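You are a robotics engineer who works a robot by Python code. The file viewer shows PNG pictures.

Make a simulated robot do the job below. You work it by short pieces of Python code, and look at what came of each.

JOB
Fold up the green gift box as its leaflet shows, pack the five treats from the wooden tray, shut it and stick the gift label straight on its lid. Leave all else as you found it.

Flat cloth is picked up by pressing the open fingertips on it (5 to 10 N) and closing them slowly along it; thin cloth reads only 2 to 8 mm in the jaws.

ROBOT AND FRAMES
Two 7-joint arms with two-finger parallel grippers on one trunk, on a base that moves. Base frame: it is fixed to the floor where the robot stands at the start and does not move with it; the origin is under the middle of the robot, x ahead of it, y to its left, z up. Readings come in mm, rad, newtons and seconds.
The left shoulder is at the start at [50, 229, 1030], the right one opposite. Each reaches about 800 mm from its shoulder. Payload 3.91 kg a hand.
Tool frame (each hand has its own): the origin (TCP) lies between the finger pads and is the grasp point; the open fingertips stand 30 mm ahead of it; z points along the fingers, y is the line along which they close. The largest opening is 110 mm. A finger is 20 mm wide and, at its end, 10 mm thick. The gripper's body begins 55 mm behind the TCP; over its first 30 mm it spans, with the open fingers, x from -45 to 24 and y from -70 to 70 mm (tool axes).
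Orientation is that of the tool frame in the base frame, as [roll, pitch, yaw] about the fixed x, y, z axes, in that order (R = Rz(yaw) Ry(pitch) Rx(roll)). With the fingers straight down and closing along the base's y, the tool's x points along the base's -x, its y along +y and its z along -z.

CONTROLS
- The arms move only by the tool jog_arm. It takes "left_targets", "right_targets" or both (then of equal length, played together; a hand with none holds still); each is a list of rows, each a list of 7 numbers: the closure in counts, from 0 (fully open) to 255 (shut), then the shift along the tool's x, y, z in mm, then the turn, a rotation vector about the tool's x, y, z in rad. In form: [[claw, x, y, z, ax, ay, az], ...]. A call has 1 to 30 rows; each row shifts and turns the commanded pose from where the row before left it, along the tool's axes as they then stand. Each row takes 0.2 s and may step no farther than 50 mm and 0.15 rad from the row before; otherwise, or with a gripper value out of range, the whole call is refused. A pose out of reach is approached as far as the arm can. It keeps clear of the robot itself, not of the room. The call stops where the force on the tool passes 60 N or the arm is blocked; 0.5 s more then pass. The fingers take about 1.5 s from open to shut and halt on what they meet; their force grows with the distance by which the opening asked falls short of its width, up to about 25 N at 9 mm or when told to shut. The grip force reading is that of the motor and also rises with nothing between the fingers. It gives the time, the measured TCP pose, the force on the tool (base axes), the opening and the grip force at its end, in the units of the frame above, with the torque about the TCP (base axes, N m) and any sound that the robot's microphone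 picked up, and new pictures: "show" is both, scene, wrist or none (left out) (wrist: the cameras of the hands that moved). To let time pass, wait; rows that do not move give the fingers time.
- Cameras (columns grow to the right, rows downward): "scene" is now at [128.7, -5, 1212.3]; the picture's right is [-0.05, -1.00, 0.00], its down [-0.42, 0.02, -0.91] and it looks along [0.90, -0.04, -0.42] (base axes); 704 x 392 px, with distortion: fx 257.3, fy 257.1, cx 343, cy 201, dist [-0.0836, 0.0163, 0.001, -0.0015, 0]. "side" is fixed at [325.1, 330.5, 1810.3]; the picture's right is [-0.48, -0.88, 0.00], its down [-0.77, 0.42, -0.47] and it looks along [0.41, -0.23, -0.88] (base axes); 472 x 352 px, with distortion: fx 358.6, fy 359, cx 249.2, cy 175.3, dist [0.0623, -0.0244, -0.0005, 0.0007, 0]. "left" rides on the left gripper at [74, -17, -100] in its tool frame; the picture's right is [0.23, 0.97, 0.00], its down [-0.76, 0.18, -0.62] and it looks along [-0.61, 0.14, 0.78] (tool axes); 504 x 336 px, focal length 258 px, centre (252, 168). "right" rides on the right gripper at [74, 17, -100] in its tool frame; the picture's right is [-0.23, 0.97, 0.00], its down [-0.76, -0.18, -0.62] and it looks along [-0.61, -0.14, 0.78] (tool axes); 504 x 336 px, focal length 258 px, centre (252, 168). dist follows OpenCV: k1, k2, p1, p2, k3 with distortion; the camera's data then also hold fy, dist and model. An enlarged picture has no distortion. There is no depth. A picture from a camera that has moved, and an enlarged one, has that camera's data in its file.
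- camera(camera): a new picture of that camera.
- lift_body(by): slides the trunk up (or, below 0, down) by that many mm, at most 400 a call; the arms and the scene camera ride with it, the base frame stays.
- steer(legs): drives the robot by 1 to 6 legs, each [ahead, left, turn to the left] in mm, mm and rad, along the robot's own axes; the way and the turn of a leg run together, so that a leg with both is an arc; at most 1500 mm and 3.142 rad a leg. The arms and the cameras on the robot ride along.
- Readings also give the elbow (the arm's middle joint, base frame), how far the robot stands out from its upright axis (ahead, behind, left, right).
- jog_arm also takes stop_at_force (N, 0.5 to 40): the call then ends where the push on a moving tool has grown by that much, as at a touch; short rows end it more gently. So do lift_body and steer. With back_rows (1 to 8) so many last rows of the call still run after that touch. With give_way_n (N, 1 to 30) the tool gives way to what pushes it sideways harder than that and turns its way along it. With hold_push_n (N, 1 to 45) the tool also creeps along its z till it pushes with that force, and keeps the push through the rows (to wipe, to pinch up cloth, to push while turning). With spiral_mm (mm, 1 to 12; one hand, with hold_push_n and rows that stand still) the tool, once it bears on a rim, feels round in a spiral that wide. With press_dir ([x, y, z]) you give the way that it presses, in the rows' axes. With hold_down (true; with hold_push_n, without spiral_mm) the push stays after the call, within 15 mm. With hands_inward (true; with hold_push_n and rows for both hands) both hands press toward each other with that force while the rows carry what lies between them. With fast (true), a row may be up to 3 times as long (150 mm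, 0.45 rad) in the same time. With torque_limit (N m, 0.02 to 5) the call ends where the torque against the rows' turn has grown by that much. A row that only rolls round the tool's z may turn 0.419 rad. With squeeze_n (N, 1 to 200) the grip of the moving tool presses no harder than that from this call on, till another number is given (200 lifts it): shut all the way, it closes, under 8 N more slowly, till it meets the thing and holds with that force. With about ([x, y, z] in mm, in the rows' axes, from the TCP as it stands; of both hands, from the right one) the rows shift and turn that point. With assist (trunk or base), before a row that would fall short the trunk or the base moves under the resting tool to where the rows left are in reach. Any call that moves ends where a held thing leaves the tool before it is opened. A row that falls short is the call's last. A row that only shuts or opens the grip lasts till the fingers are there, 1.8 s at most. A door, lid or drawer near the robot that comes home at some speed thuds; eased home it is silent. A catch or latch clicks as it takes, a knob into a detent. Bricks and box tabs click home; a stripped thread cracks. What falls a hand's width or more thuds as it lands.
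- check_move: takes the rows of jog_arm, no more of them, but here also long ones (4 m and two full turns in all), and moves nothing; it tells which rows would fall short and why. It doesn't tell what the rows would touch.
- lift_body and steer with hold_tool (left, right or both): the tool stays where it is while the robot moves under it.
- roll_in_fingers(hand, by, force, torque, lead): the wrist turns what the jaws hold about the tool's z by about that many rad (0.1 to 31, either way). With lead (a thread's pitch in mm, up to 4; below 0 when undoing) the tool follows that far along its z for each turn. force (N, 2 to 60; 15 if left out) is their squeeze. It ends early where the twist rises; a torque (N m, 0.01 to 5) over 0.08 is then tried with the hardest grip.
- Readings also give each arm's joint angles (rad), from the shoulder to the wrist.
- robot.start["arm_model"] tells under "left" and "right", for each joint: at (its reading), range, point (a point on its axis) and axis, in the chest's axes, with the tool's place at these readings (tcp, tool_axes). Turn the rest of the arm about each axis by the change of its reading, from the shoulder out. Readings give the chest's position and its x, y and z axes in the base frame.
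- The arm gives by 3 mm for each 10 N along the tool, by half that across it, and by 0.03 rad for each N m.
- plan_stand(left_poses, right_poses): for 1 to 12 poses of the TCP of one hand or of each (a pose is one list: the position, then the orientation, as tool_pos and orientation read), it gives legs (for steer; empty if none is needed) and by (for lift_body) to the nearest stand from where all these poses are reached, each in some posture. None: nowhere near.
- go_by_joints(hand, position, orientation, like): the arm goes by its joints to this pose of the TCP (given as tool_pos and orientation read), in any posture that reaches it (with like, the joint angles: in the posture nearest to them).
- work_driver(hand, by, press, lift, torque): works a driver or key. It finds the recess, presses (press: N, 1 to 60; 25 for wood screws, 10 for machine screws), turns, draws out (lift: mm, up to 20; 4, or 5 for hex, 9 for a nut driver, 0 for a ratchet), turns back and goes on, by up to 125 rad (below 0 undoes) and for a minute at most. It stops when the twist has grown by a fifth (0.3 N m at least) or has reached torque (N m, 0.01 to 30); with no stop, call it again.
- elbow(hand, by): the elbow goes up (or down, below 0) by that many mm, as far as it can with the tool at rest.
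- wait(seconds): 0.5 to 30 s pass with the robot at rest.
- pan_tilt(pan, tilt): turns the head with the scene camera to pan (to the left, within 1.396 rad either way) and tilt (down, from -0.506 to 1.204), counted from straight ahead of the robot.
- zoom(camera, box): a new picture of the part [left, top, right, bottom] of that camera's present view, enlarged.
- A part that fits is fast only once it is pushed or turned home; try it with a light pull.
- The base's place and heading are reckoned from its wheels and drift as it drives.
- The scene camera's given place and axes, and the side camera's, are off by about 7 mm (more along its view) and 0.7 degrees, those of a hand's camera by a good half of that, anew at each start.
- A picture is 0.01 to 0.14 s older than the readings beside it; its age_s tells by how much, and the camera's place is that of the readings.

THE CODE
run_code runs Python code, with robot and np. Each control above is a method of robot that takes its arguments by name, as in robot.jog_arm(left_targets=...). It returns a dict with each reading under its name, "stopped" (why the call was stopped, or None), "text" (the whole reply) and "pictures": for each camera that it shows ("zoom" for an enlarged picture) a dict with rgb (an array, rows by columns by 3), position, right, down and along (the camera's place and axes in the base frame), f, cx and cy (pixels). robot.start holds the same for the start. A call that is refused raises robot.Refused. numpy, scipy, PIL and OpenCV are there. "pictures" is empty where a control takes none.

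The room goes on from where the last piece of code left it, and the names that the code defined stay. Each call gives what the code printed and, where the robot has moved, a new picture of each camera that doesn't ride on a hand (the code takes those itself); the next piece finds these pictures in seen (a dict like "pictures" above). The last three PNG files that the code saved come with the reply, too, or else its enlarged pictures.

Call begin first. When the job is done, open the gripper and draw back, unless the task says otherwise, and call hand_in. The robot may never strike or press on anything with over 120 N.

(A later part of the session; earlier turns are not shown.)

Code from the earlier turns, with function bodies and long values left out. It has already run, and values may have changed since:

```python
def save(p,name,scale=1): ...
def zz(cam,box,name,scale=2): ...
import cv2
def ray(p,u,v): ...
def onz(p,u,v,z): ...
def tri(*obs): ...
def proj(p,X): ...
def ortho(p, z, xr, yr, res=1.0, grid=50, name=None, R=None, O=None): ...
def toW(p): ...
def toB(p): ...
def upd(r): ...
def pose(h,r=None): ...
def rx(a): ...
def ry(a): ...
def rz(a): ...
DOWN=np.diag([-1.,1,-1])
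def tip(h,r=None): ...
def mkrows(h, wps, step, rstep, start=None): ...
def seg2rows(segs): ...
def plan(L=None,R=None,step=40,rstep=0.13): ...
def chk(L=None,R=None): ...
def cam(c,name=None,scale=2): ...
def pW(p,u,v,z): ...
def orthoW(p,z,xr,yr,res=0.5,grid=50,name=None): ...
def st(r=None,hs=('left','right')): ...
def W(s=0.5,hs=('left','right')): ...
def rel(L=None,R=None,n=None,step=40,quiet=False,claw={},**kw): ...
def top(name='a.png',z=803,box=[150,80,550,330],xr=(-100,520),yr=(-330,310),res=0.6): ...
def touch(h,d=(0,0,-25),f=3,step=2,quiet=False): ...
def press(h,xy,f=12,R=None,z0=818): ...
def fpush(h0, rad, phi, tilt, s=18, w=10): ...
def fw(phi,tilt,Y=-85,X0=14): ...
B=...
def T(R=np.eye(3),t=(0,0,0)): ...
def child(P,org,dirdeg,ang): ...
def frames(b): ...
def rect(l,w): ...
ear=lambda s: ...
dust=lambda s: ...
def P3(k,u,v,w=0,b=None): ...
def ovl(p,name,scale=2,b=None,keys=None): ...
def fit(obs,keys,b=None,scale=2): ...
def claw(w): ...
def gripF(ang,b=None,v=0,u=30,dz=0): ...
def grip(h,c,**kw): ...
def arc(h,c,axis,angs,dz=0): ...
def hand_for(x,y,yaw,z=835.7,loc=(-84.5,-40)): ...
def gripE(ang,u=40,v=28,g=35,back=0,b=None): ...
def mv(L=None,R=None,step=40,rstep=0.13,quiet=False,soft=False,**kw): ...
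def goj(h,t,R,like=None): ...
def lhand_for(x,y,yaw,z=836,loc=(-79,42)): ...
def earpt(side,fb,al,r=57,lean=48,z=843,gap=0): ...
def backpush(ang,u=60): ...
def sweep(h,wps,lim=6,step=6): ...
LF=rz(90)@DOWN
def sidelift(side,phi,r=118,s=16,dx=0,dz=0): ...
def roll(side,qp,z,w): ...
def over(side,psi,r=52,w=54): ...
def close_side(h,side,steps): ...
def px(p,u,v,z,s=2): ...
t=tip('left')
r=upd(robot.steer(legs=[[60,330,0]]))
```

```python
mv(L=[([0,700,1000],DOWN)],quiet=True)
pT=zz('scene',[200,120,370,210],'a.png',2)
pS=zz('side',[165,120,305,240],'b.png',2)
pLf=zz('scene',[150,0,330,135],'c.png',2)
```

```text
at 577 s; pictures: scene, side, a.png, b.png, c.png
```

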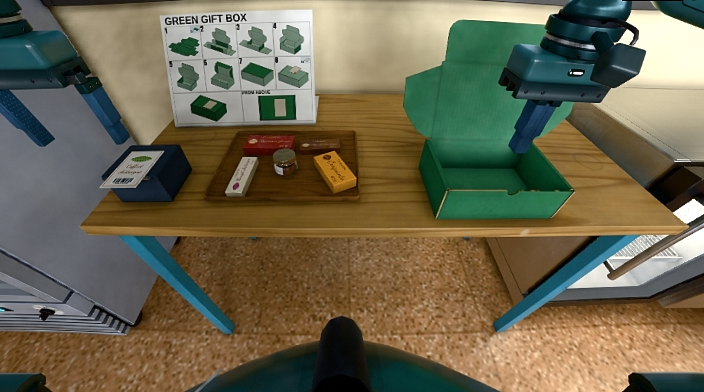

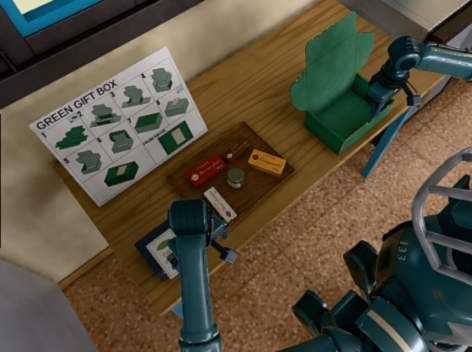

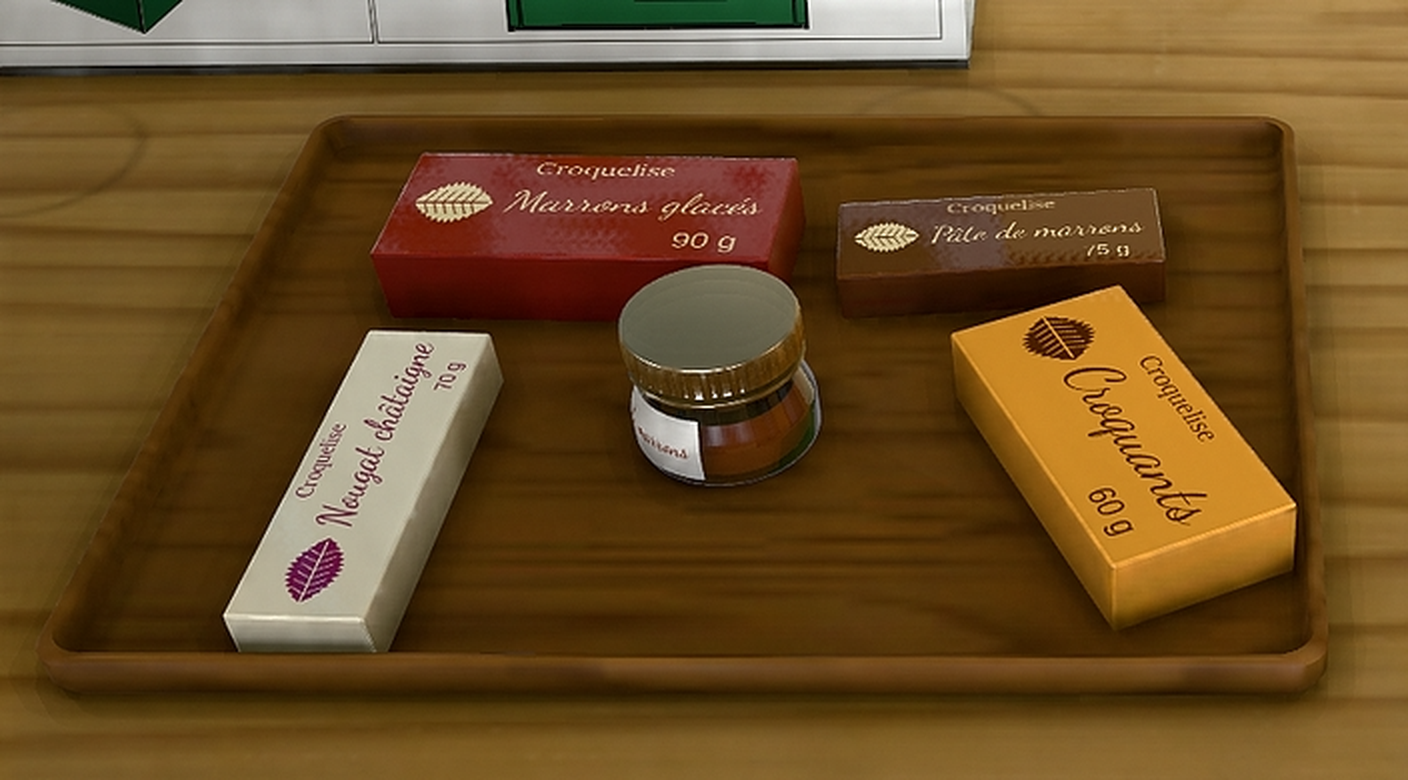

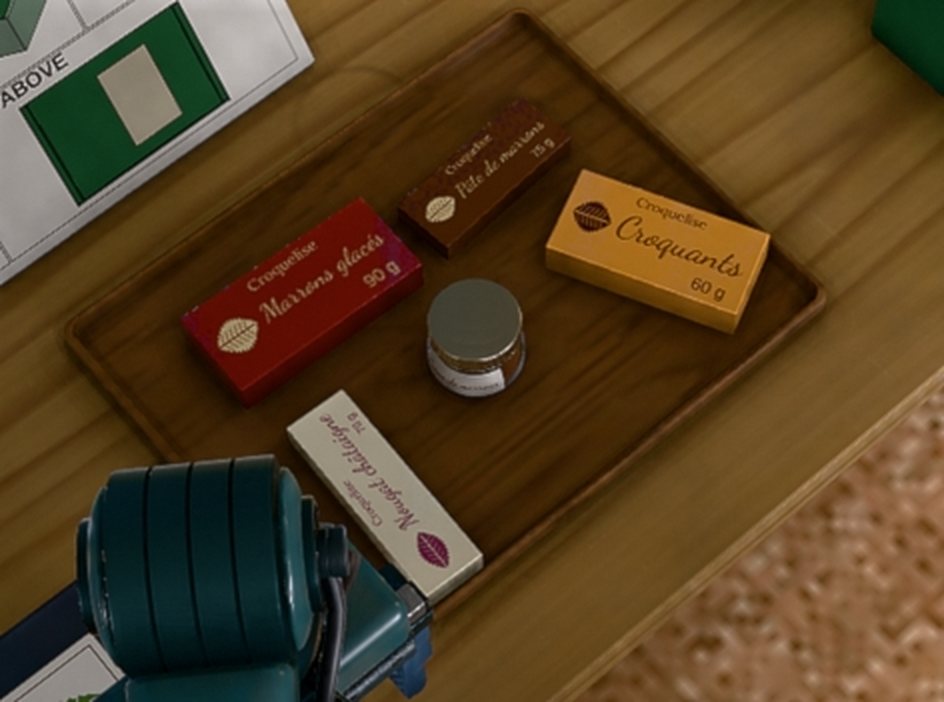

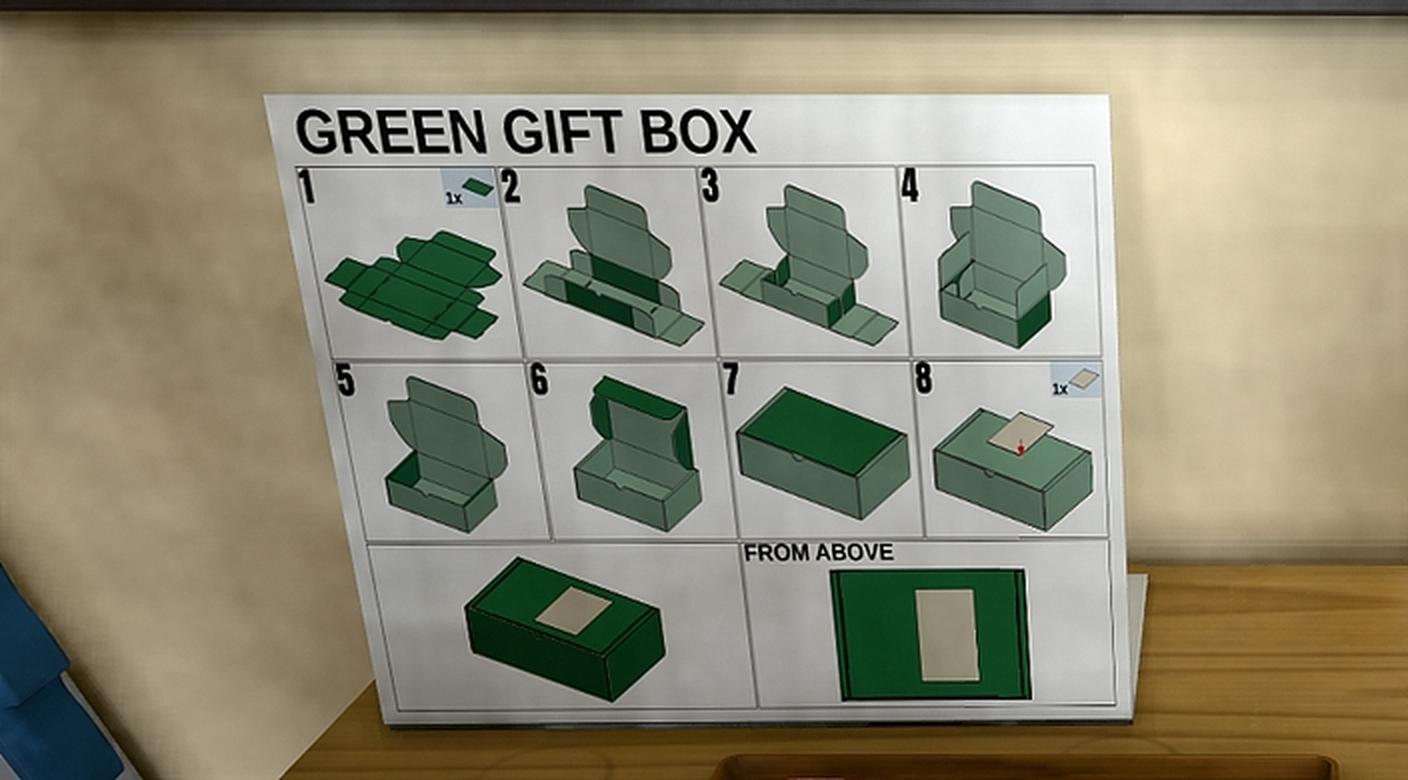

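```python
def T2(*obs):
    X,e=tri(*[(p,(u+0.5)/2-0.5,(v+0.5)/2-0.5) for p,u,v in obs]); return toW(X),e
for n,a,b in [('red BL',(422,153),(179,316)),('red BR',(797,158),(360,197)),('red FL',(371,254),(240,391)),('or BL',(951,333),(545,246)),('or BR',(1118,285),(583,169)),('or FR',(1296,504),(771,234)),('or FL',(1114,565),(737,317)),('or FLbot',(1116,628),(732,333)),('wh BL',(368,331),(287,429)),('wh BR',(489,333),(343,390)),('wh FR',(364,617),(483,557)),('jar',(710,317),(475,319)),('br BL',(838,202),(398,206)),('br BR',(1155,188),(524,96)),('br FR',(1165,261),(571,138)),('br FL',(836,279),(446,247))]:
    print(n,*T2((pT,*a),(pS,*b)))
pF=zz('scene',[252,90,302,124],'a.png',2)
pD=zz('scene',[90,135,200,210],'b.png',2)
```

```text
red BL [284.  580.6 826.4] [2.5, 2.5]
red BR [278.8 460.9 827. ] [3.6, 3.6]
red FL [228.4 582.3 825.3] [3.2, 3.2]
or BL [189.3 404.7 824.9] [3.0, 3.0]
or BR [211.8 357.1 825.9] [2.9, 2.9]
or FR [113.4 308.  825.8] [2.6, 2.6]
or FL [ 89.6 355.8 824.9] [3.7, 3.7]
or FLbot [ 91.8 355.3 801.2] [2.9, 2.9]
wh BL [197.4 576.2 819.6] [3.1, 3.1]
wh BR [195.6 540.3 820.2] [3.1, 3.1]
wh FR [ 77.1 544.9 818.3] [3.7, 3.7]
jar [172.3 468.2 842.8] [2.8, 2.8]
br BL [263.9 446.9 820.5] [3.5, 3.5]
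br BR [273.1 347.2 820. ] [3.1, 3.1]
br FR [236.  344.1 817.3] [3.7, 3.7]
br FL [227.7 443.1 817.1] [2.8, 2.8]
at 577 s; pictures: a.png, b.png
```

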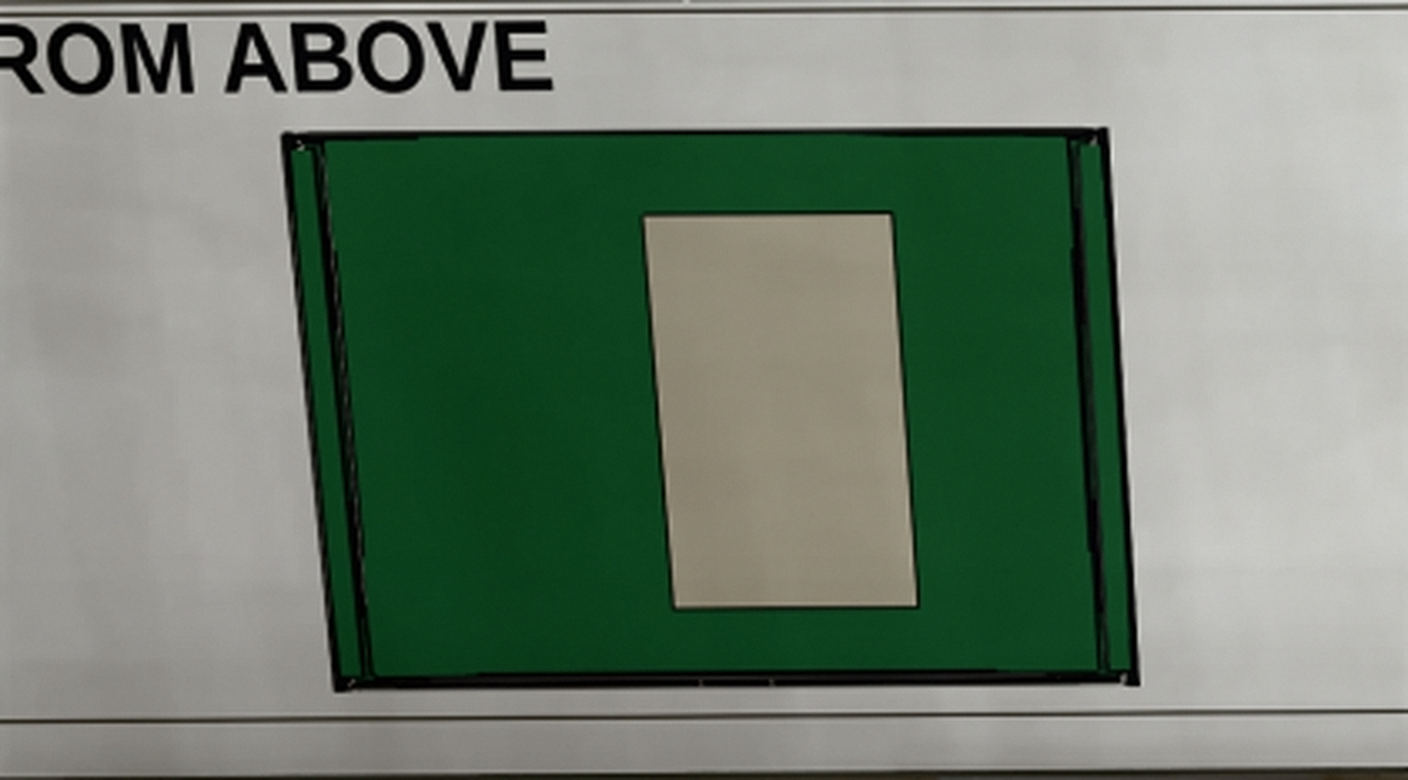

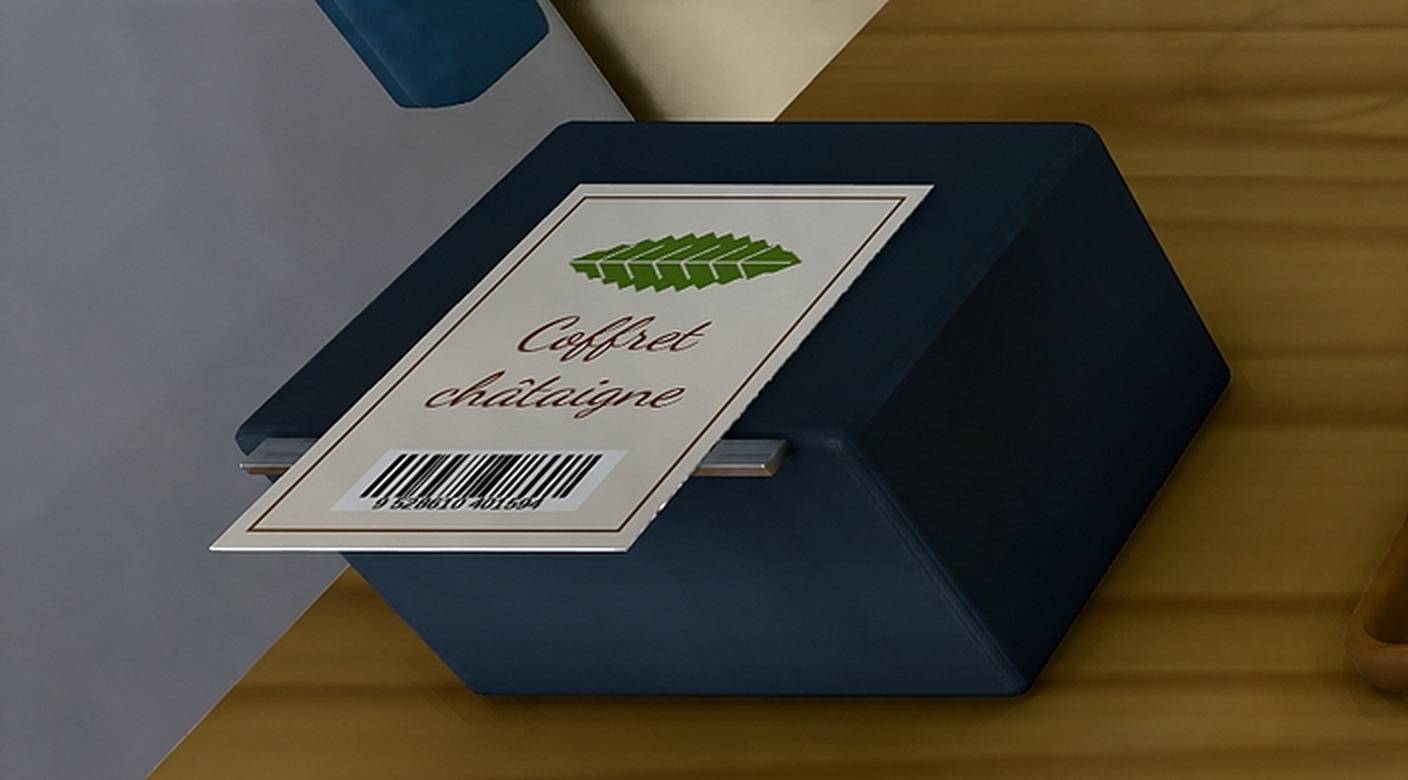

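```python
Hh=cv2.getPerspectiveTransform(np.float32([(282,131),(1108,128),(1139,686),(335,691)]),np.float32([(82.5,125.5),(82.5,-125.5),(-82.5,-125.5),(-82.5,125.5)]))
LAB=cv2.perspectiveTransform(np.float32([[(643,215),(892,212),(918,607),(674,608)]]),Hh)[0]; print(LAB,LAB.mean(0))
mv(L=[([-10,650,980],DOWN)],R=[([-70,-60,960],DOWN)],quiet=True)
r=upd(robot.steer(legs=[[0,-180,0],[110,0,0]])); st(); print(r['stopped'],toW(r['chest position']),r['robot x, y, heading'])
pA=zz('scene',[100,100,560,280],'a.png',2); ovl(pA,'a.png')
```

```text
[[ 57.9  18.1]
 [ 58.5 -58. ]
 [-58.2 -58. ]
 [-58.1  17.9]] [  0. -20.]
L tip [ 97.3 471.5 980.4] z [0.0, 0.0, -1.0] x [-1.0, 0.0, -0.0] F [ 0.4 -0.3 -0.5] w 109.5
R tip [  38.2 -241.4  959.7] z [-0.0, -0.0, -1.0] x [-1.0, 0.0, 0.0] F [ 0.4 -0.3 -0.2] w 0.2
None [-306.7  154.8 1034.5] [400.0, -289.7, 0.214]
at 582 s; pictures: scene, side, a.png
```

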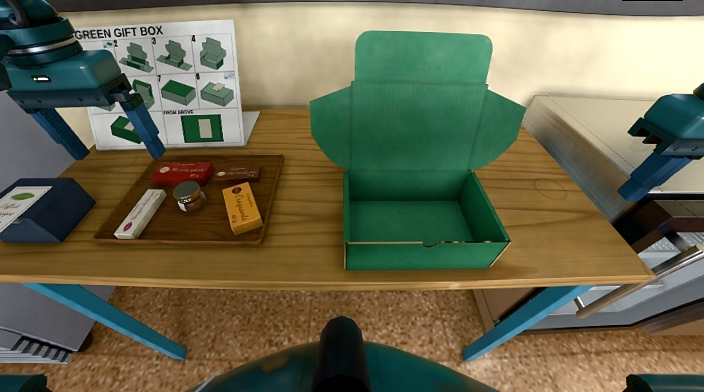

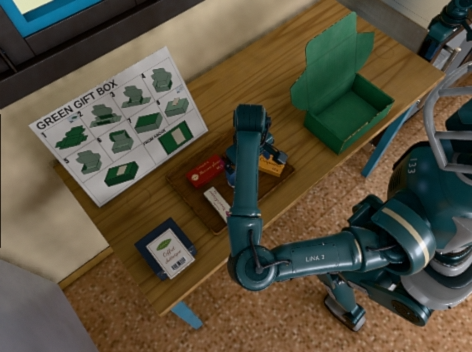

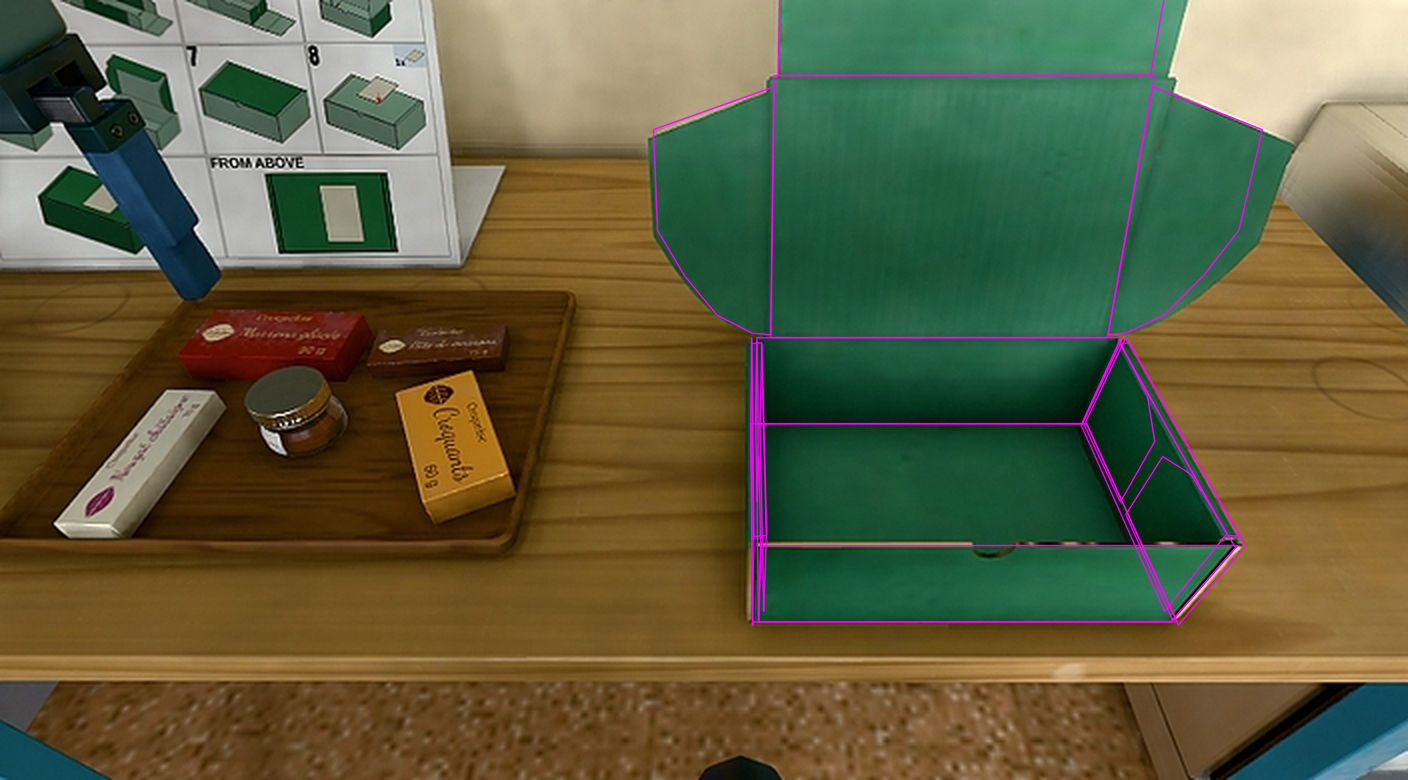

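```python
B['lid']=-19.5
pT=zz('scene',[100,145,290,250],'a.png',2)
for n,uv,z in [('red',[(217,312),(360,313),(178,353)],831),('or',[(395,392),(471,370),(514,478),(424,503)],830),('wh',[(167,390),(217,391),(113,528),(54,523)],824),('jar',[(287,390)],847)]:
    print(n,[px(pA,*q,z).round(1).tolist() for q in uv])
w=[([180,500,930],rz(45)@DOWN,claw(80)),([250,521,880],LF)]
chk(L=w+[([250,521,811],LF),([250,521,915],LF),([120,400,920],rz(45)@DOWN),([114,88,915],DOWN),([114,88,808],DOWN),([114,88,915],DOWN),([114,-32,915],DOWN),([114,-32,808],DOWN)])
mv(L=w)
pl=cam('left','b.png')
```

```text
red [[276.4, 571.9, 831.0], [275.0, 458.3, 831.0], [226.3, 575.7, 831.0]]
or [[185.0, 401.1, 830.0], [208.4, 353.6, 830.0], [106.0, 299.9, 830.0], [86.2, 350.4, 830.0]]
wh [[193.6, 569.8, 824.0], [192.5, 533.3, 824.0], [71.9, 535.3, 824.0], [75.6, 573.3, 824.0]]
jar [[168.9, 462.5, 847.0]]
every row is in reach
L tip [252.  520.6 881.2] z [-0.0, 0.0, -1.0] x [0.0, -1.0, -0.0] F [0.3 0.3 0.3] w 79.7
at 586 s; pictures: scene, side, a.png, b.png
```

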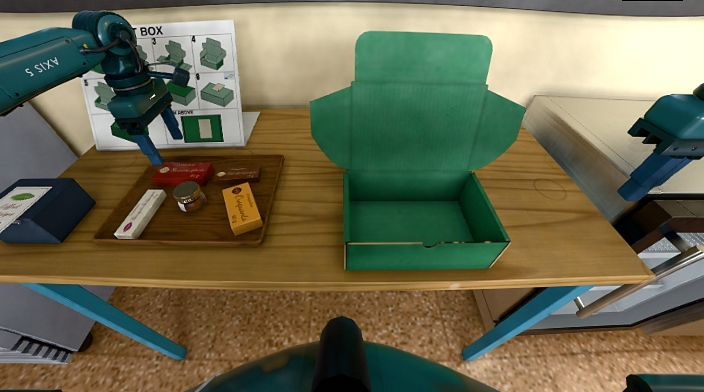

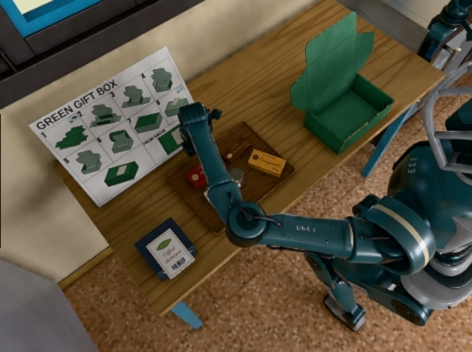

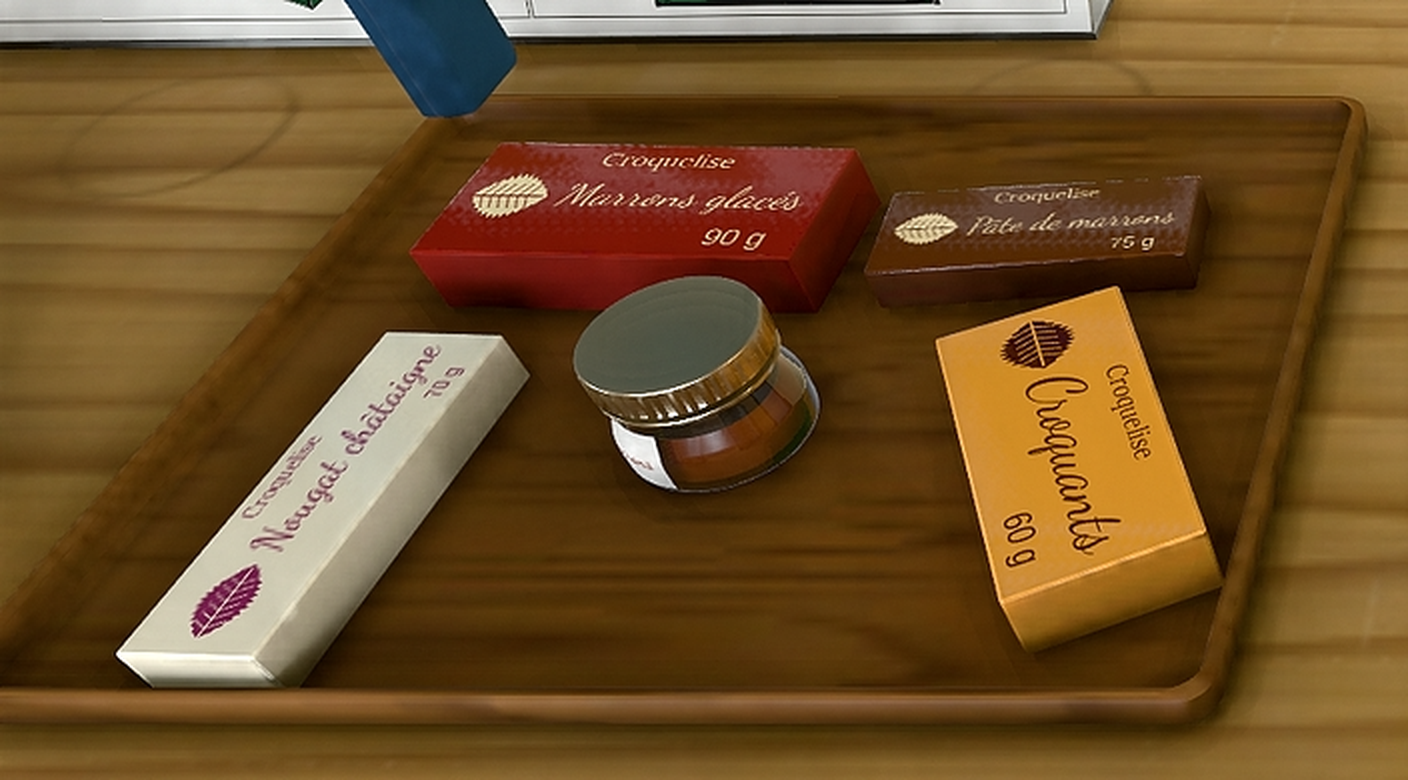

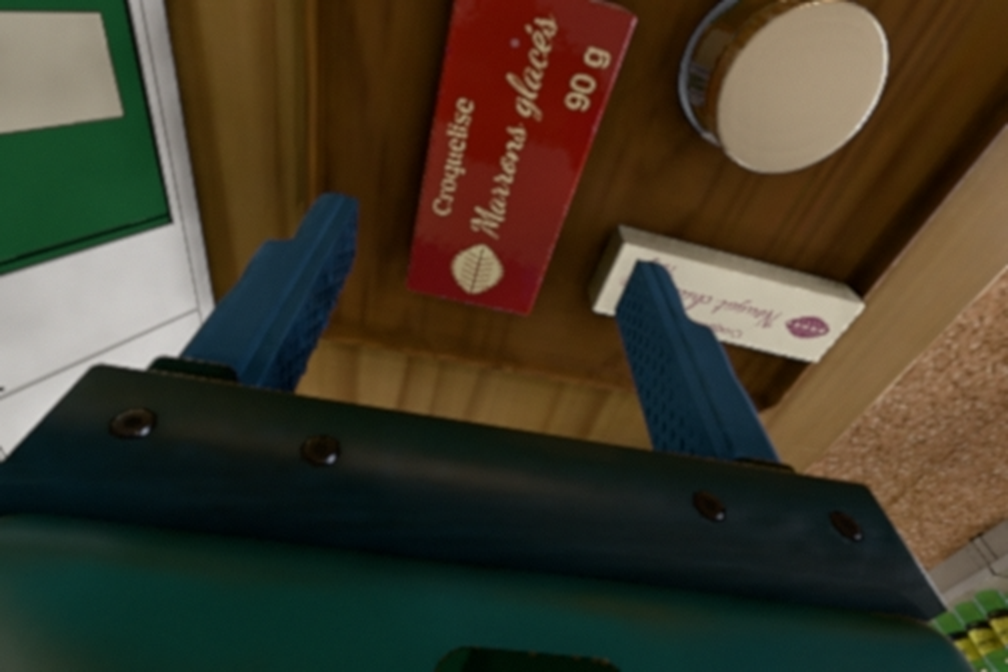

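```python
for n,a,b in [('red BL',(499,143),(409,287)),('red FL',(411,253),(527,314)),('red FR',(789,259),(636,16)),('wh BR',(502,335),(620,226)),('wh FR',(255,658),(864,305)),('wh FL',(117,654),(817,361)),('jar',(668,335),(802,85))]:
    print(n,*T2((pT,*a),(pl,*b)))
for n,uv,z in [('red',[(499,143),(858,150),(789,259),(411,253)],833),('or',[(936,339),(1116,286),(1205,531),(999,599)],832),('wh',[(385,332),(502,335),(255,658),(117,654)],826),('br',[(893,193),(1200,175),(1188,252),(864,272)],825),('jar',[(668,335)],849)]:
    Q=np.array([px(pT,*q,z) for q in uv]); print(n,Q[:,:2].round(1).tolist(),Q.mean(0))
```

```text
red BL [281.3 575.7 827.7] [2.3, 2.3]
red FL [228.3 578.9 824.9] [1.5, 1.5]
red FR [224.9 459.5 826.1] [0.8, 0.8]
wh BR [198.7 535.2 817.3] [4.9, 4.9]
wh FR [ 77.5 542.3 818. ] [0.6, 0.6]
wh FL [ 78.4 577.6 818.4] [0.8, 0.8]
jar [172.4 464.9 842.8] [2.2, 2.2]
red [[275.0, 572.6], [271.2, 453.1], [216.6, 454.4], [219.5, 571.5]] [245.6 512.9 833. ]
or [[182.0, 398.3], [205.3, 351.7], [108.4, 303.1], [85.7, 350.4]] [145.4 350.9 832. ]
wh [[191.5, 568.0], [190.2, 532.4], [71.7, 534.6], [73.0, 570.0]] [131.6 551.2 826. ]
br [[258.8, 440.2], [268.3, 342.3], [229.3, 337.2], [219.8, 435.6]] [244.  388.8 825. ]
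jar [[165.6, 461.7]] [165.6 461.7 849. ]
at 586 s; pictures: none, as the robot has not moved
```

```python
def pick(xy,yaw,wopen,z=809,zs=880,sq=14):
    Rg=rz(yaw)@DOWN
    mv(L=[([xy[0],xy[1],zs],Rg,claw(wopen))],quiet=True)
    mv(L=[([xy[0],xy[1],850],Rg)],step=15,quiet=True)
    r=mv(L=[([xy[0],xy[1],z],Rg)],step=5,stop_at_force=4)
    if r['stopped']: return False
    grip('left',255,squeeze_n=sq); W(0.5,['left']); return True
ok=pick((252,517),91.7,76)
assert ok
t=tip('left')
mv(L=[(t+[0,0,30],)],step=8); 
mv(L=[(t+[0,0,110],),([125,400,925],rz(45)@DOWN),([112,200,925],DOWN),([112,88,915],DOWN)],step=25)
p1=zz('scene',[300,120,540,280],'a.png',2)
pl=cam('left','b.png')
```

```text
L tip [249.2 515.3 809.3] z [0.0, 0.0, -1.0] x [0.03, -1.0, 0.0] F [-0.4 -0.4 -0.1] w 75.6
L tip [250.5 516.2 809.2] z [0.0, -0.01, -1.0] x [0.03, -1.0, 0.01] F [-0.5 -0.6  0. ] w 56.1
L tip [250.9 515.3 840.5] z [0.0, -0.01, -1.0] x [0.03, -1.0, 0.01] F [ 0.1 -0.5 -1.1] w 56.1
L tip [112.9  87.3 914.1] z [-0.0, 0.0, -1.0] x [-1.0, -0.01, 0.0] F [ 0.6 -0.6 -1.1] w 56.1
at 598 s; pictures: scene, side, a.png, b.png
```

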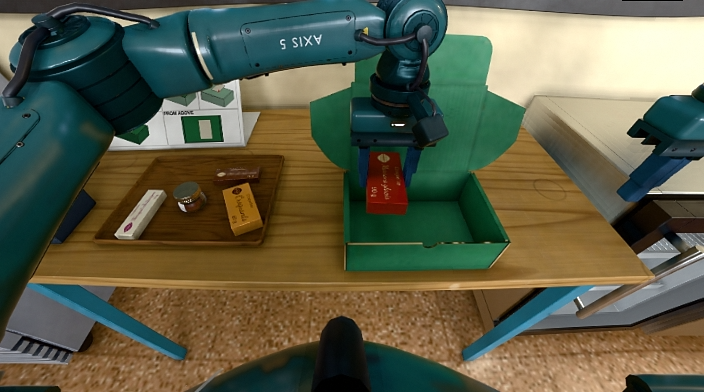

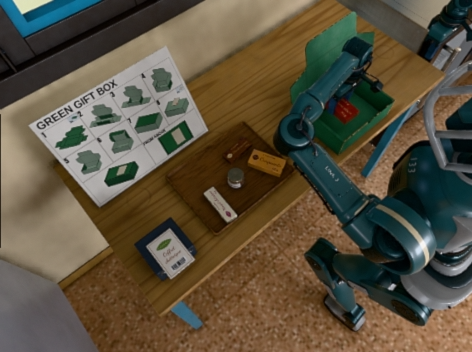

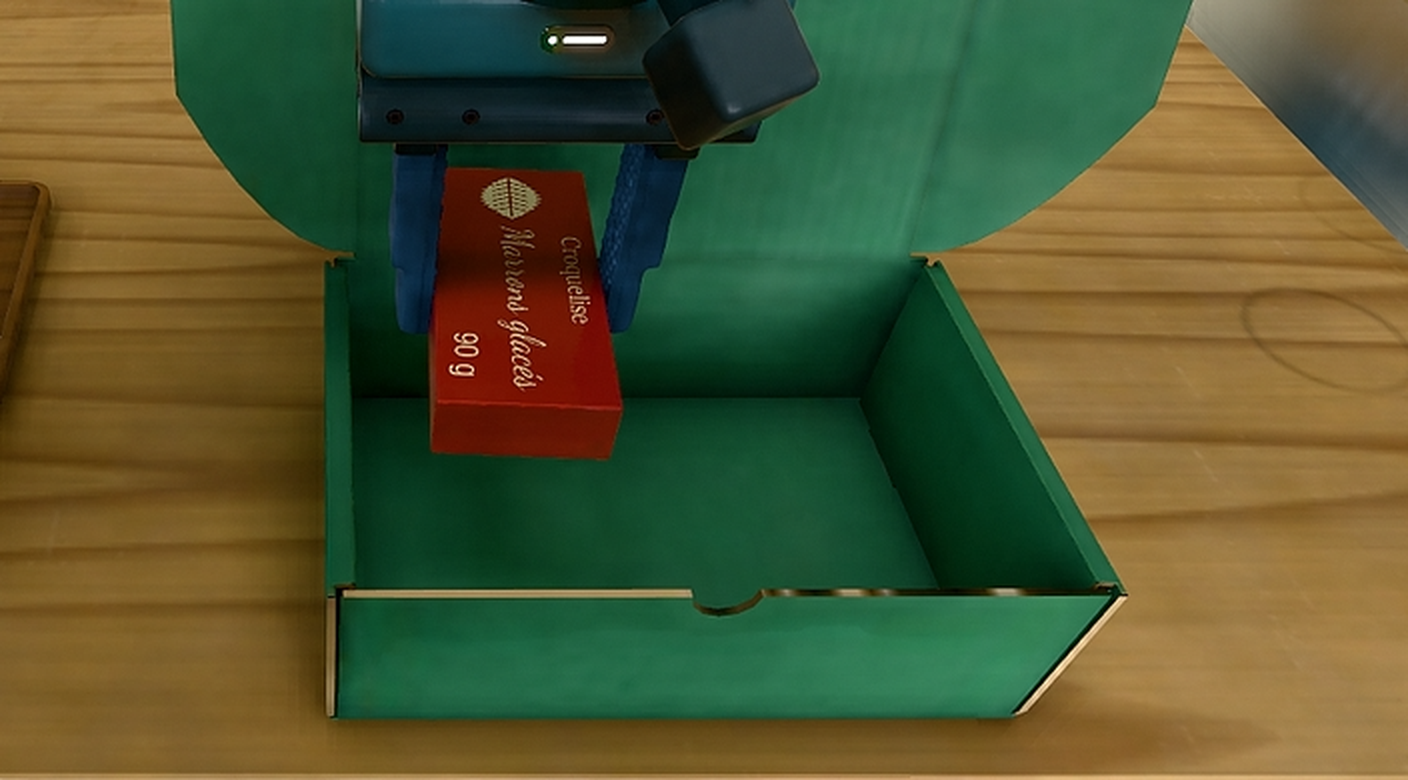

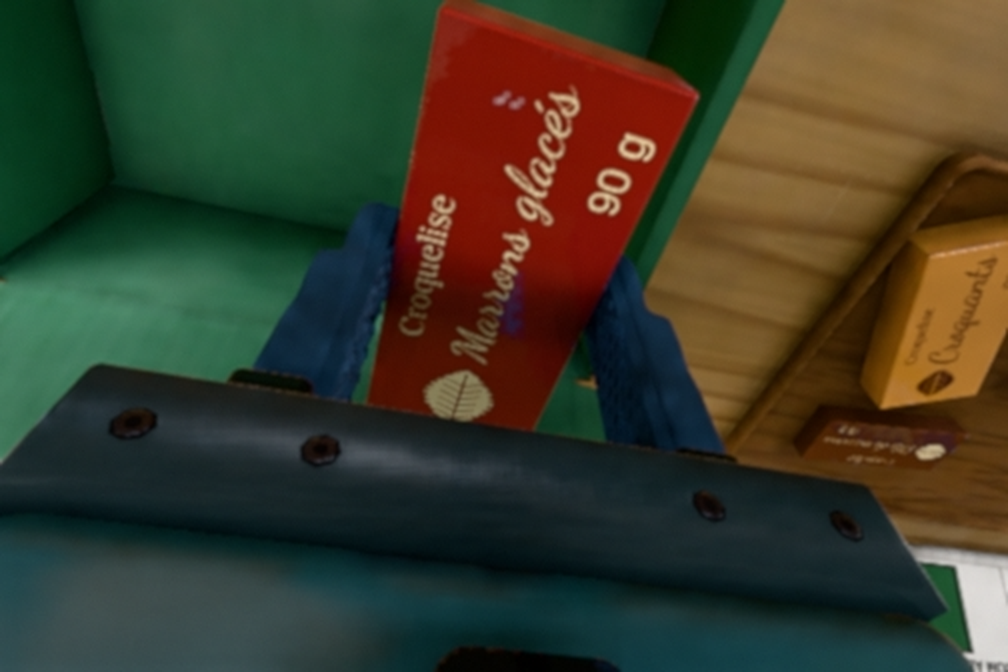

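```python
print(T2((p1,(437),(403)),(pl,698,92)),T2((p1,622,406),(pl,441,10)))
print(px(p1,447,168,931),px(p1,583,173,931),px(p1,437,403,931),px(p1,622,406,931))
def place(xy,z,wopen,R=DOWN):
    mv(L=[([xy[0],xy[1],z+22],R)],step=6,stop_at_force=3)
    r=touch('left',(0,0,-30),f=2.5,step=1.5); W(0.5,['left'])
    return r
place((110,88),809,63)
p1=zz('scene',[300,120,540,280],'a.png',2)
```

```text
(array([ 59.9, 118.8, 922.2]), [1.5, 1.5]) (array([ 57.3,  62.3, 924.4]), [2.0, 2.0])
[172.3 109.3 931. ] [169.2  59.9 931. ] [ 52.8 121.1 931. ] [ 51.6  66.5 931. ]
L tip [109.1  89.1 830.1] z [-0.0, 0.0, -1.0] x [-1.0, 0.0, 0.0] F [-1.1 -0.1 -0.4] w 56.1
L tip [110.5  88.4 809.8] z [-0.0, 0.0, -1.0] x [-1.0, 0.01, 0.0] F [-0.1  0.4  0. ] w 56.1
  >> ['stopped in row 17 (left hand): the force on the tool changed by as much as was asked; the commanded pose now l']
L tip [110.5  88.4 809.8] z [-0.0, 0.0, -1.0] x [-1.0, 0.01, 0.0] F [ 0.6 -0.3  0.4] w 56.1
at 606 s; pictures: scene, side, a.png
```

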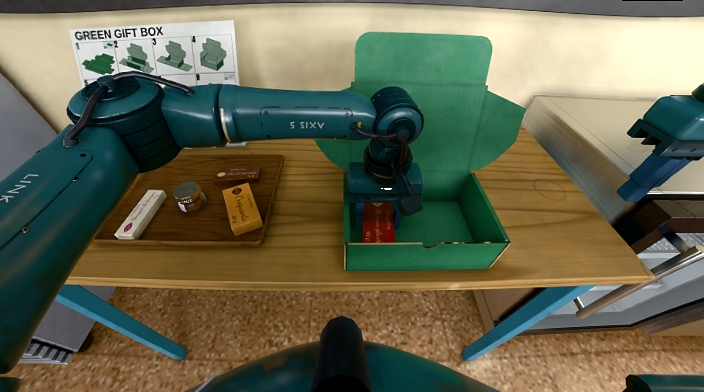

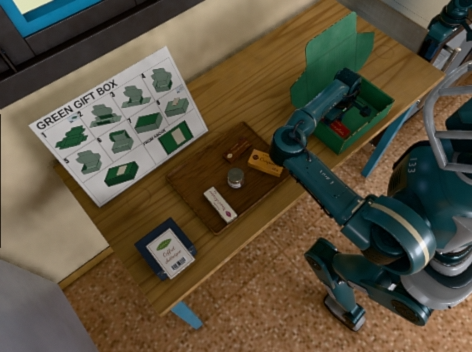

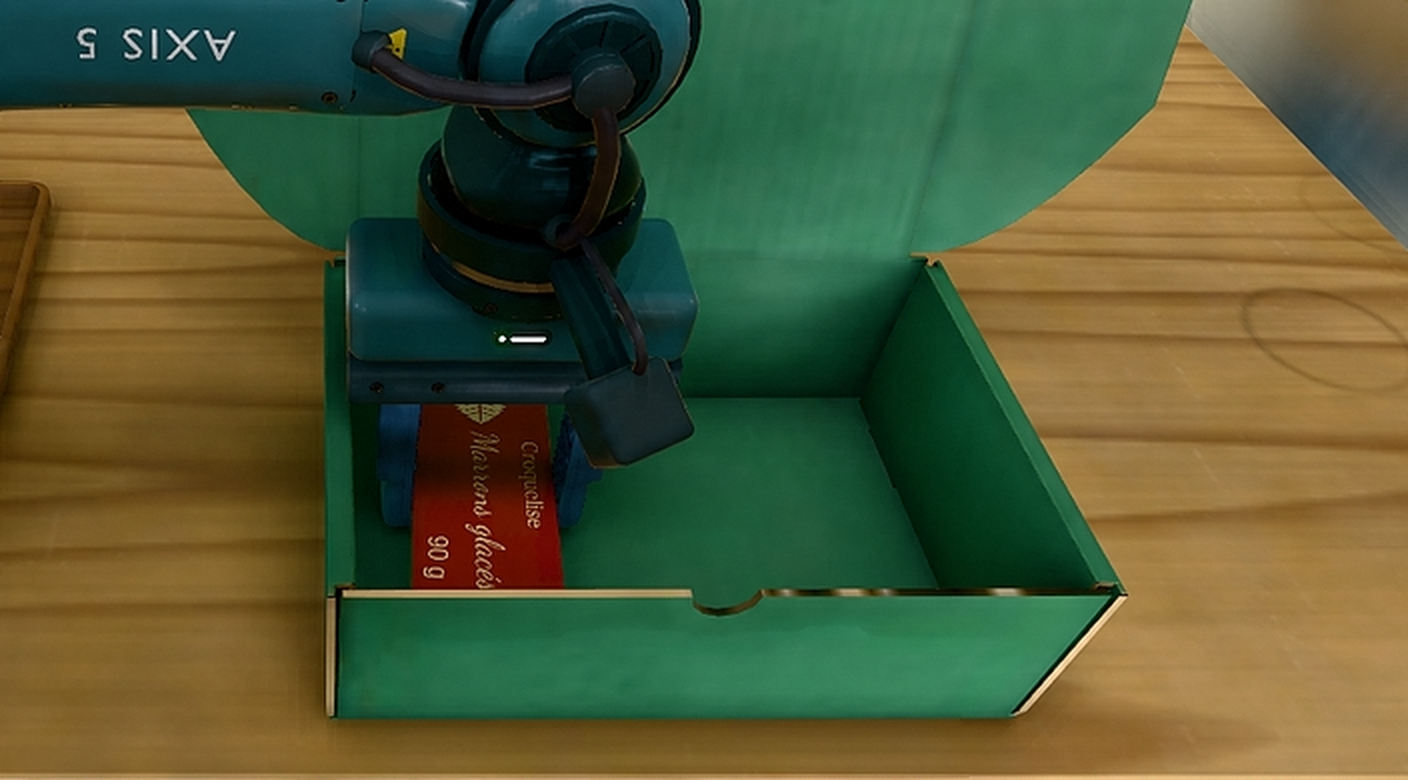

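```python
grip('left',claw(65)); t=tip('left')
mv(L=[(t+[0,0,105],)],step=15,quiet=True)
mv(L=[([120,250,925],DOWN),([149,353,915],rz(26.3)@DOWN)],quiet=True)
ok=pick((149,353),26.3,68); assert ok
t=tip('left')
mv(L=[(t+[0,0,30],)],step=8); 
mv(L=[(t+[0,0,110],),([112,220,925],DOWN),([112,-32,920],DOWN)],step=25)
p1=zz('scene',[300,120,540,280],'a.png',2)
pl=cam('left','b.png')
```

```text
L tip [149.1 354.1 808.9] z [-0.0, 0.0, -1.0] x [-0.9, -0.44, -0.0] F [-0.1  0.5 -0.3] w 68.6
L tip [149.1 354.1 808.9] z [-0.0, 0.0, -1.0] x [-0.9, -0.44, -0.0] F [0.4 0.  0.5] w 52.8
L tip [147.2 353.3 839. ] z [-0.0, 0.0, -1.0] x [-0.9, -0.44, -0.0] F [ 0.2  0.7 -1.2] w 52.8
L tip [114.8 -32.6 917.5] z [-0.0, -0.0, -1.0] x [-1.0, -0.01, 0.0] F [ 0.4  0.3 -0.3] w 52.8
at 624 s; pictures: scene, side, a.png, b.png
```

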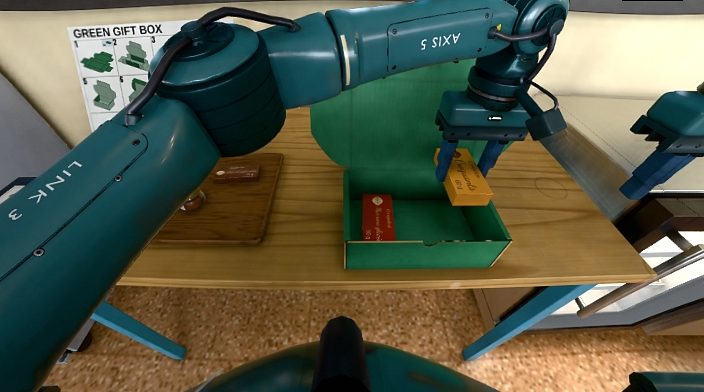

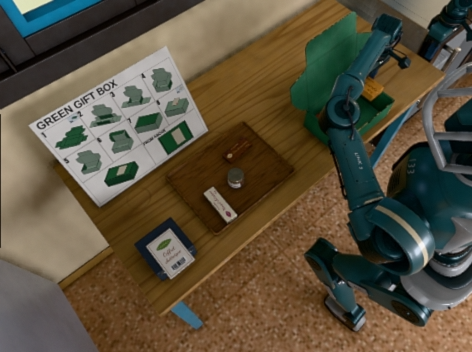

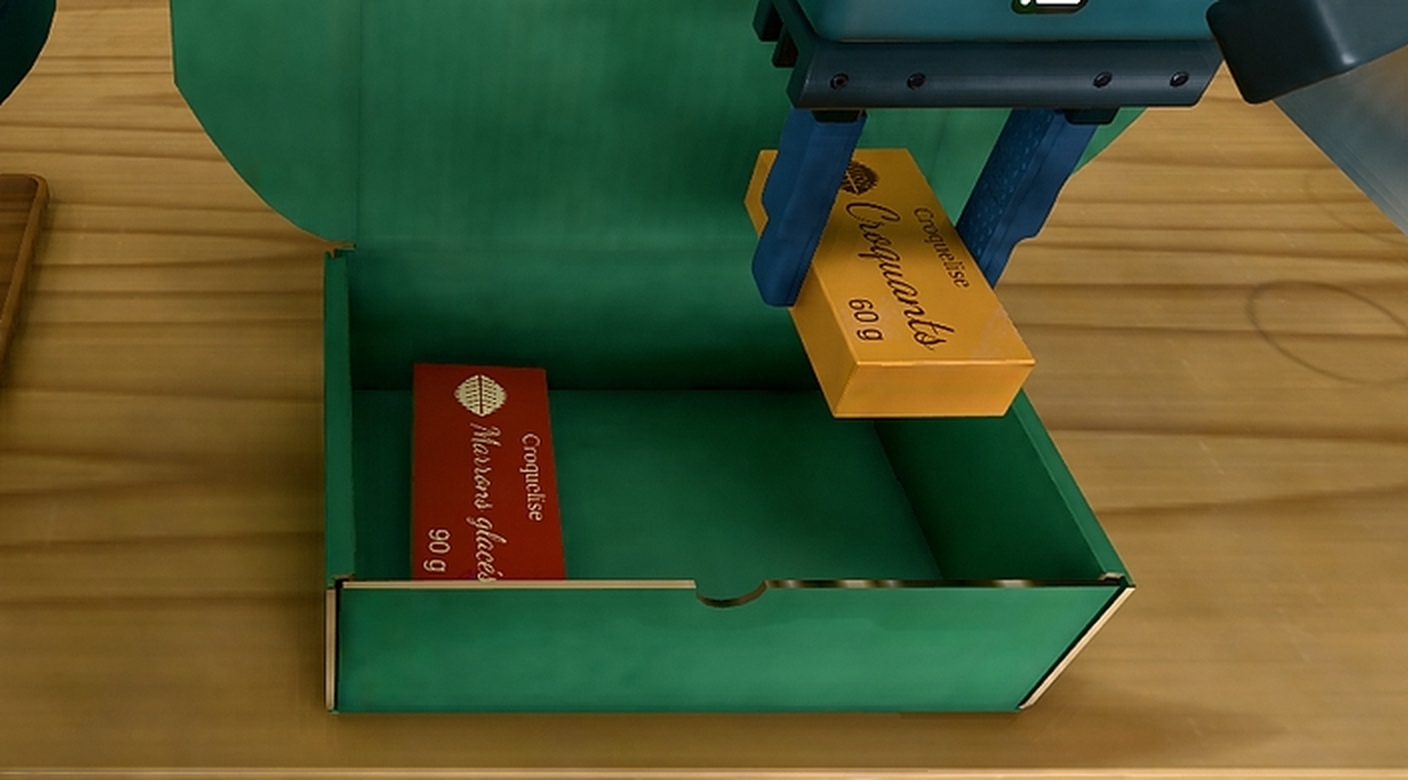

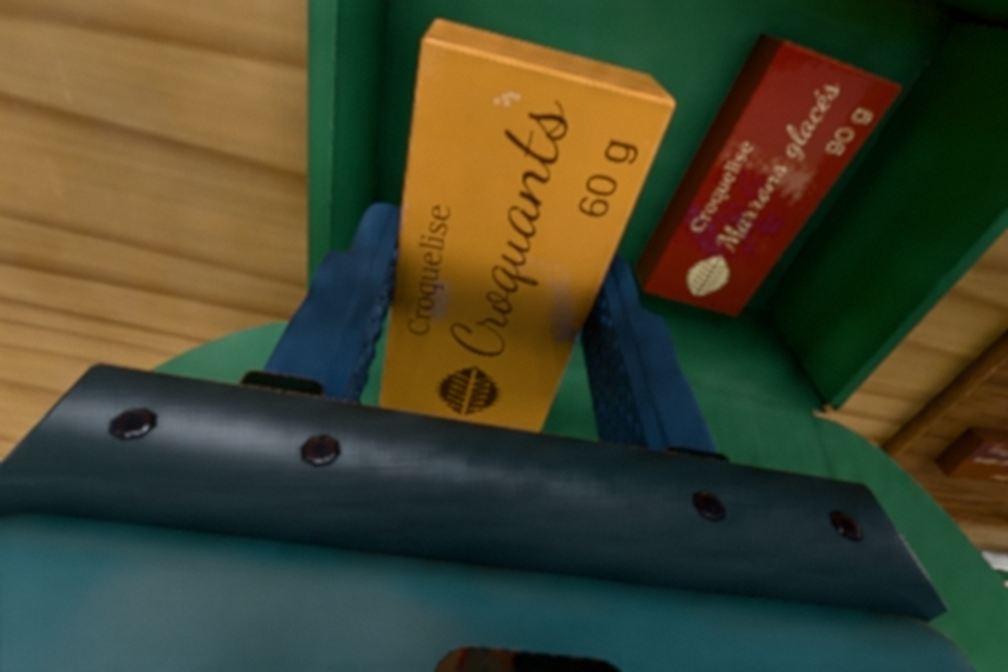

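```python
place((112,-33),809,62)
grip('left',claw(62)); t=tip('left')
mv(L=[(t+[0,0,105],)],step=15,quiet=True)
p1=zz('scene',[300,120,540,280],'a.png',2)
mv(L=[([110,250,925],DOWN),([171,464,900],LF)],quiet=True)
ok=pick((171,464),90,72,z=815,sq=18); assert ok
t=tip('left')
mv(L=[(t+[0,0,30],)],step=8); 
mv(L=[(t+[0,0,105],),([110,260,920],LF),([110,28,915],LF)],step=25)
p1=zz('scene',[300,120,540,280],'b.png',2)
pl=cam('left','c.png')
```

```text
L tip [110.3 -32.4 831.8] z [0.0, 0.0, -1.0] x [-1.0, 0.0, -0.0] F [ 0.4 -0.7 -1.4] w 52.8
L tip [111.4 -31.2 807.3] z [0.0, 0.0, -1.0] x [-1.0, 0.0, -0.0] F [ 0.1 -0.4 -0.1] w 52.8
  >> ['stopped in row 18 (left hand): the force on the tool changed by as much as was asked; the commanded pose now l']
L tip [111.4 -31.2 807.3] z [0.0, 0.0, -1.0] x [-1.0, 0.0, -0.0] F [0.8 0.  0.3] w 52.8
L tip [172.2 462.8 816.4] z [-0.0, 0.0, -1.0] x [-0.01, -1.0, -0.0] F [-0.2 -1.   0.8] w 71.8
L tip [172.  462.8 816.5] z [-0.0, 0.01, -1.0] x [-0.01, -1.0, -0.01] F [-0.5  0.   0.1] w 51.0
L tip [171.3 463.5 845.7] z [-0.0, 0.0, -1.0] x [-0.01, -1.0, -0.0] F [ 0.   0.5 -1.6] w 51.0
L tip [112.1  27.3 918.7] z [-0.0, -0.0, -1.0] x [-0.0, -1.0, 0.0] F [ 0.2 -0.1 -1.4] w 51.0
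at 651 s; pictures: scene, side, a.png, b.png, c.png
```

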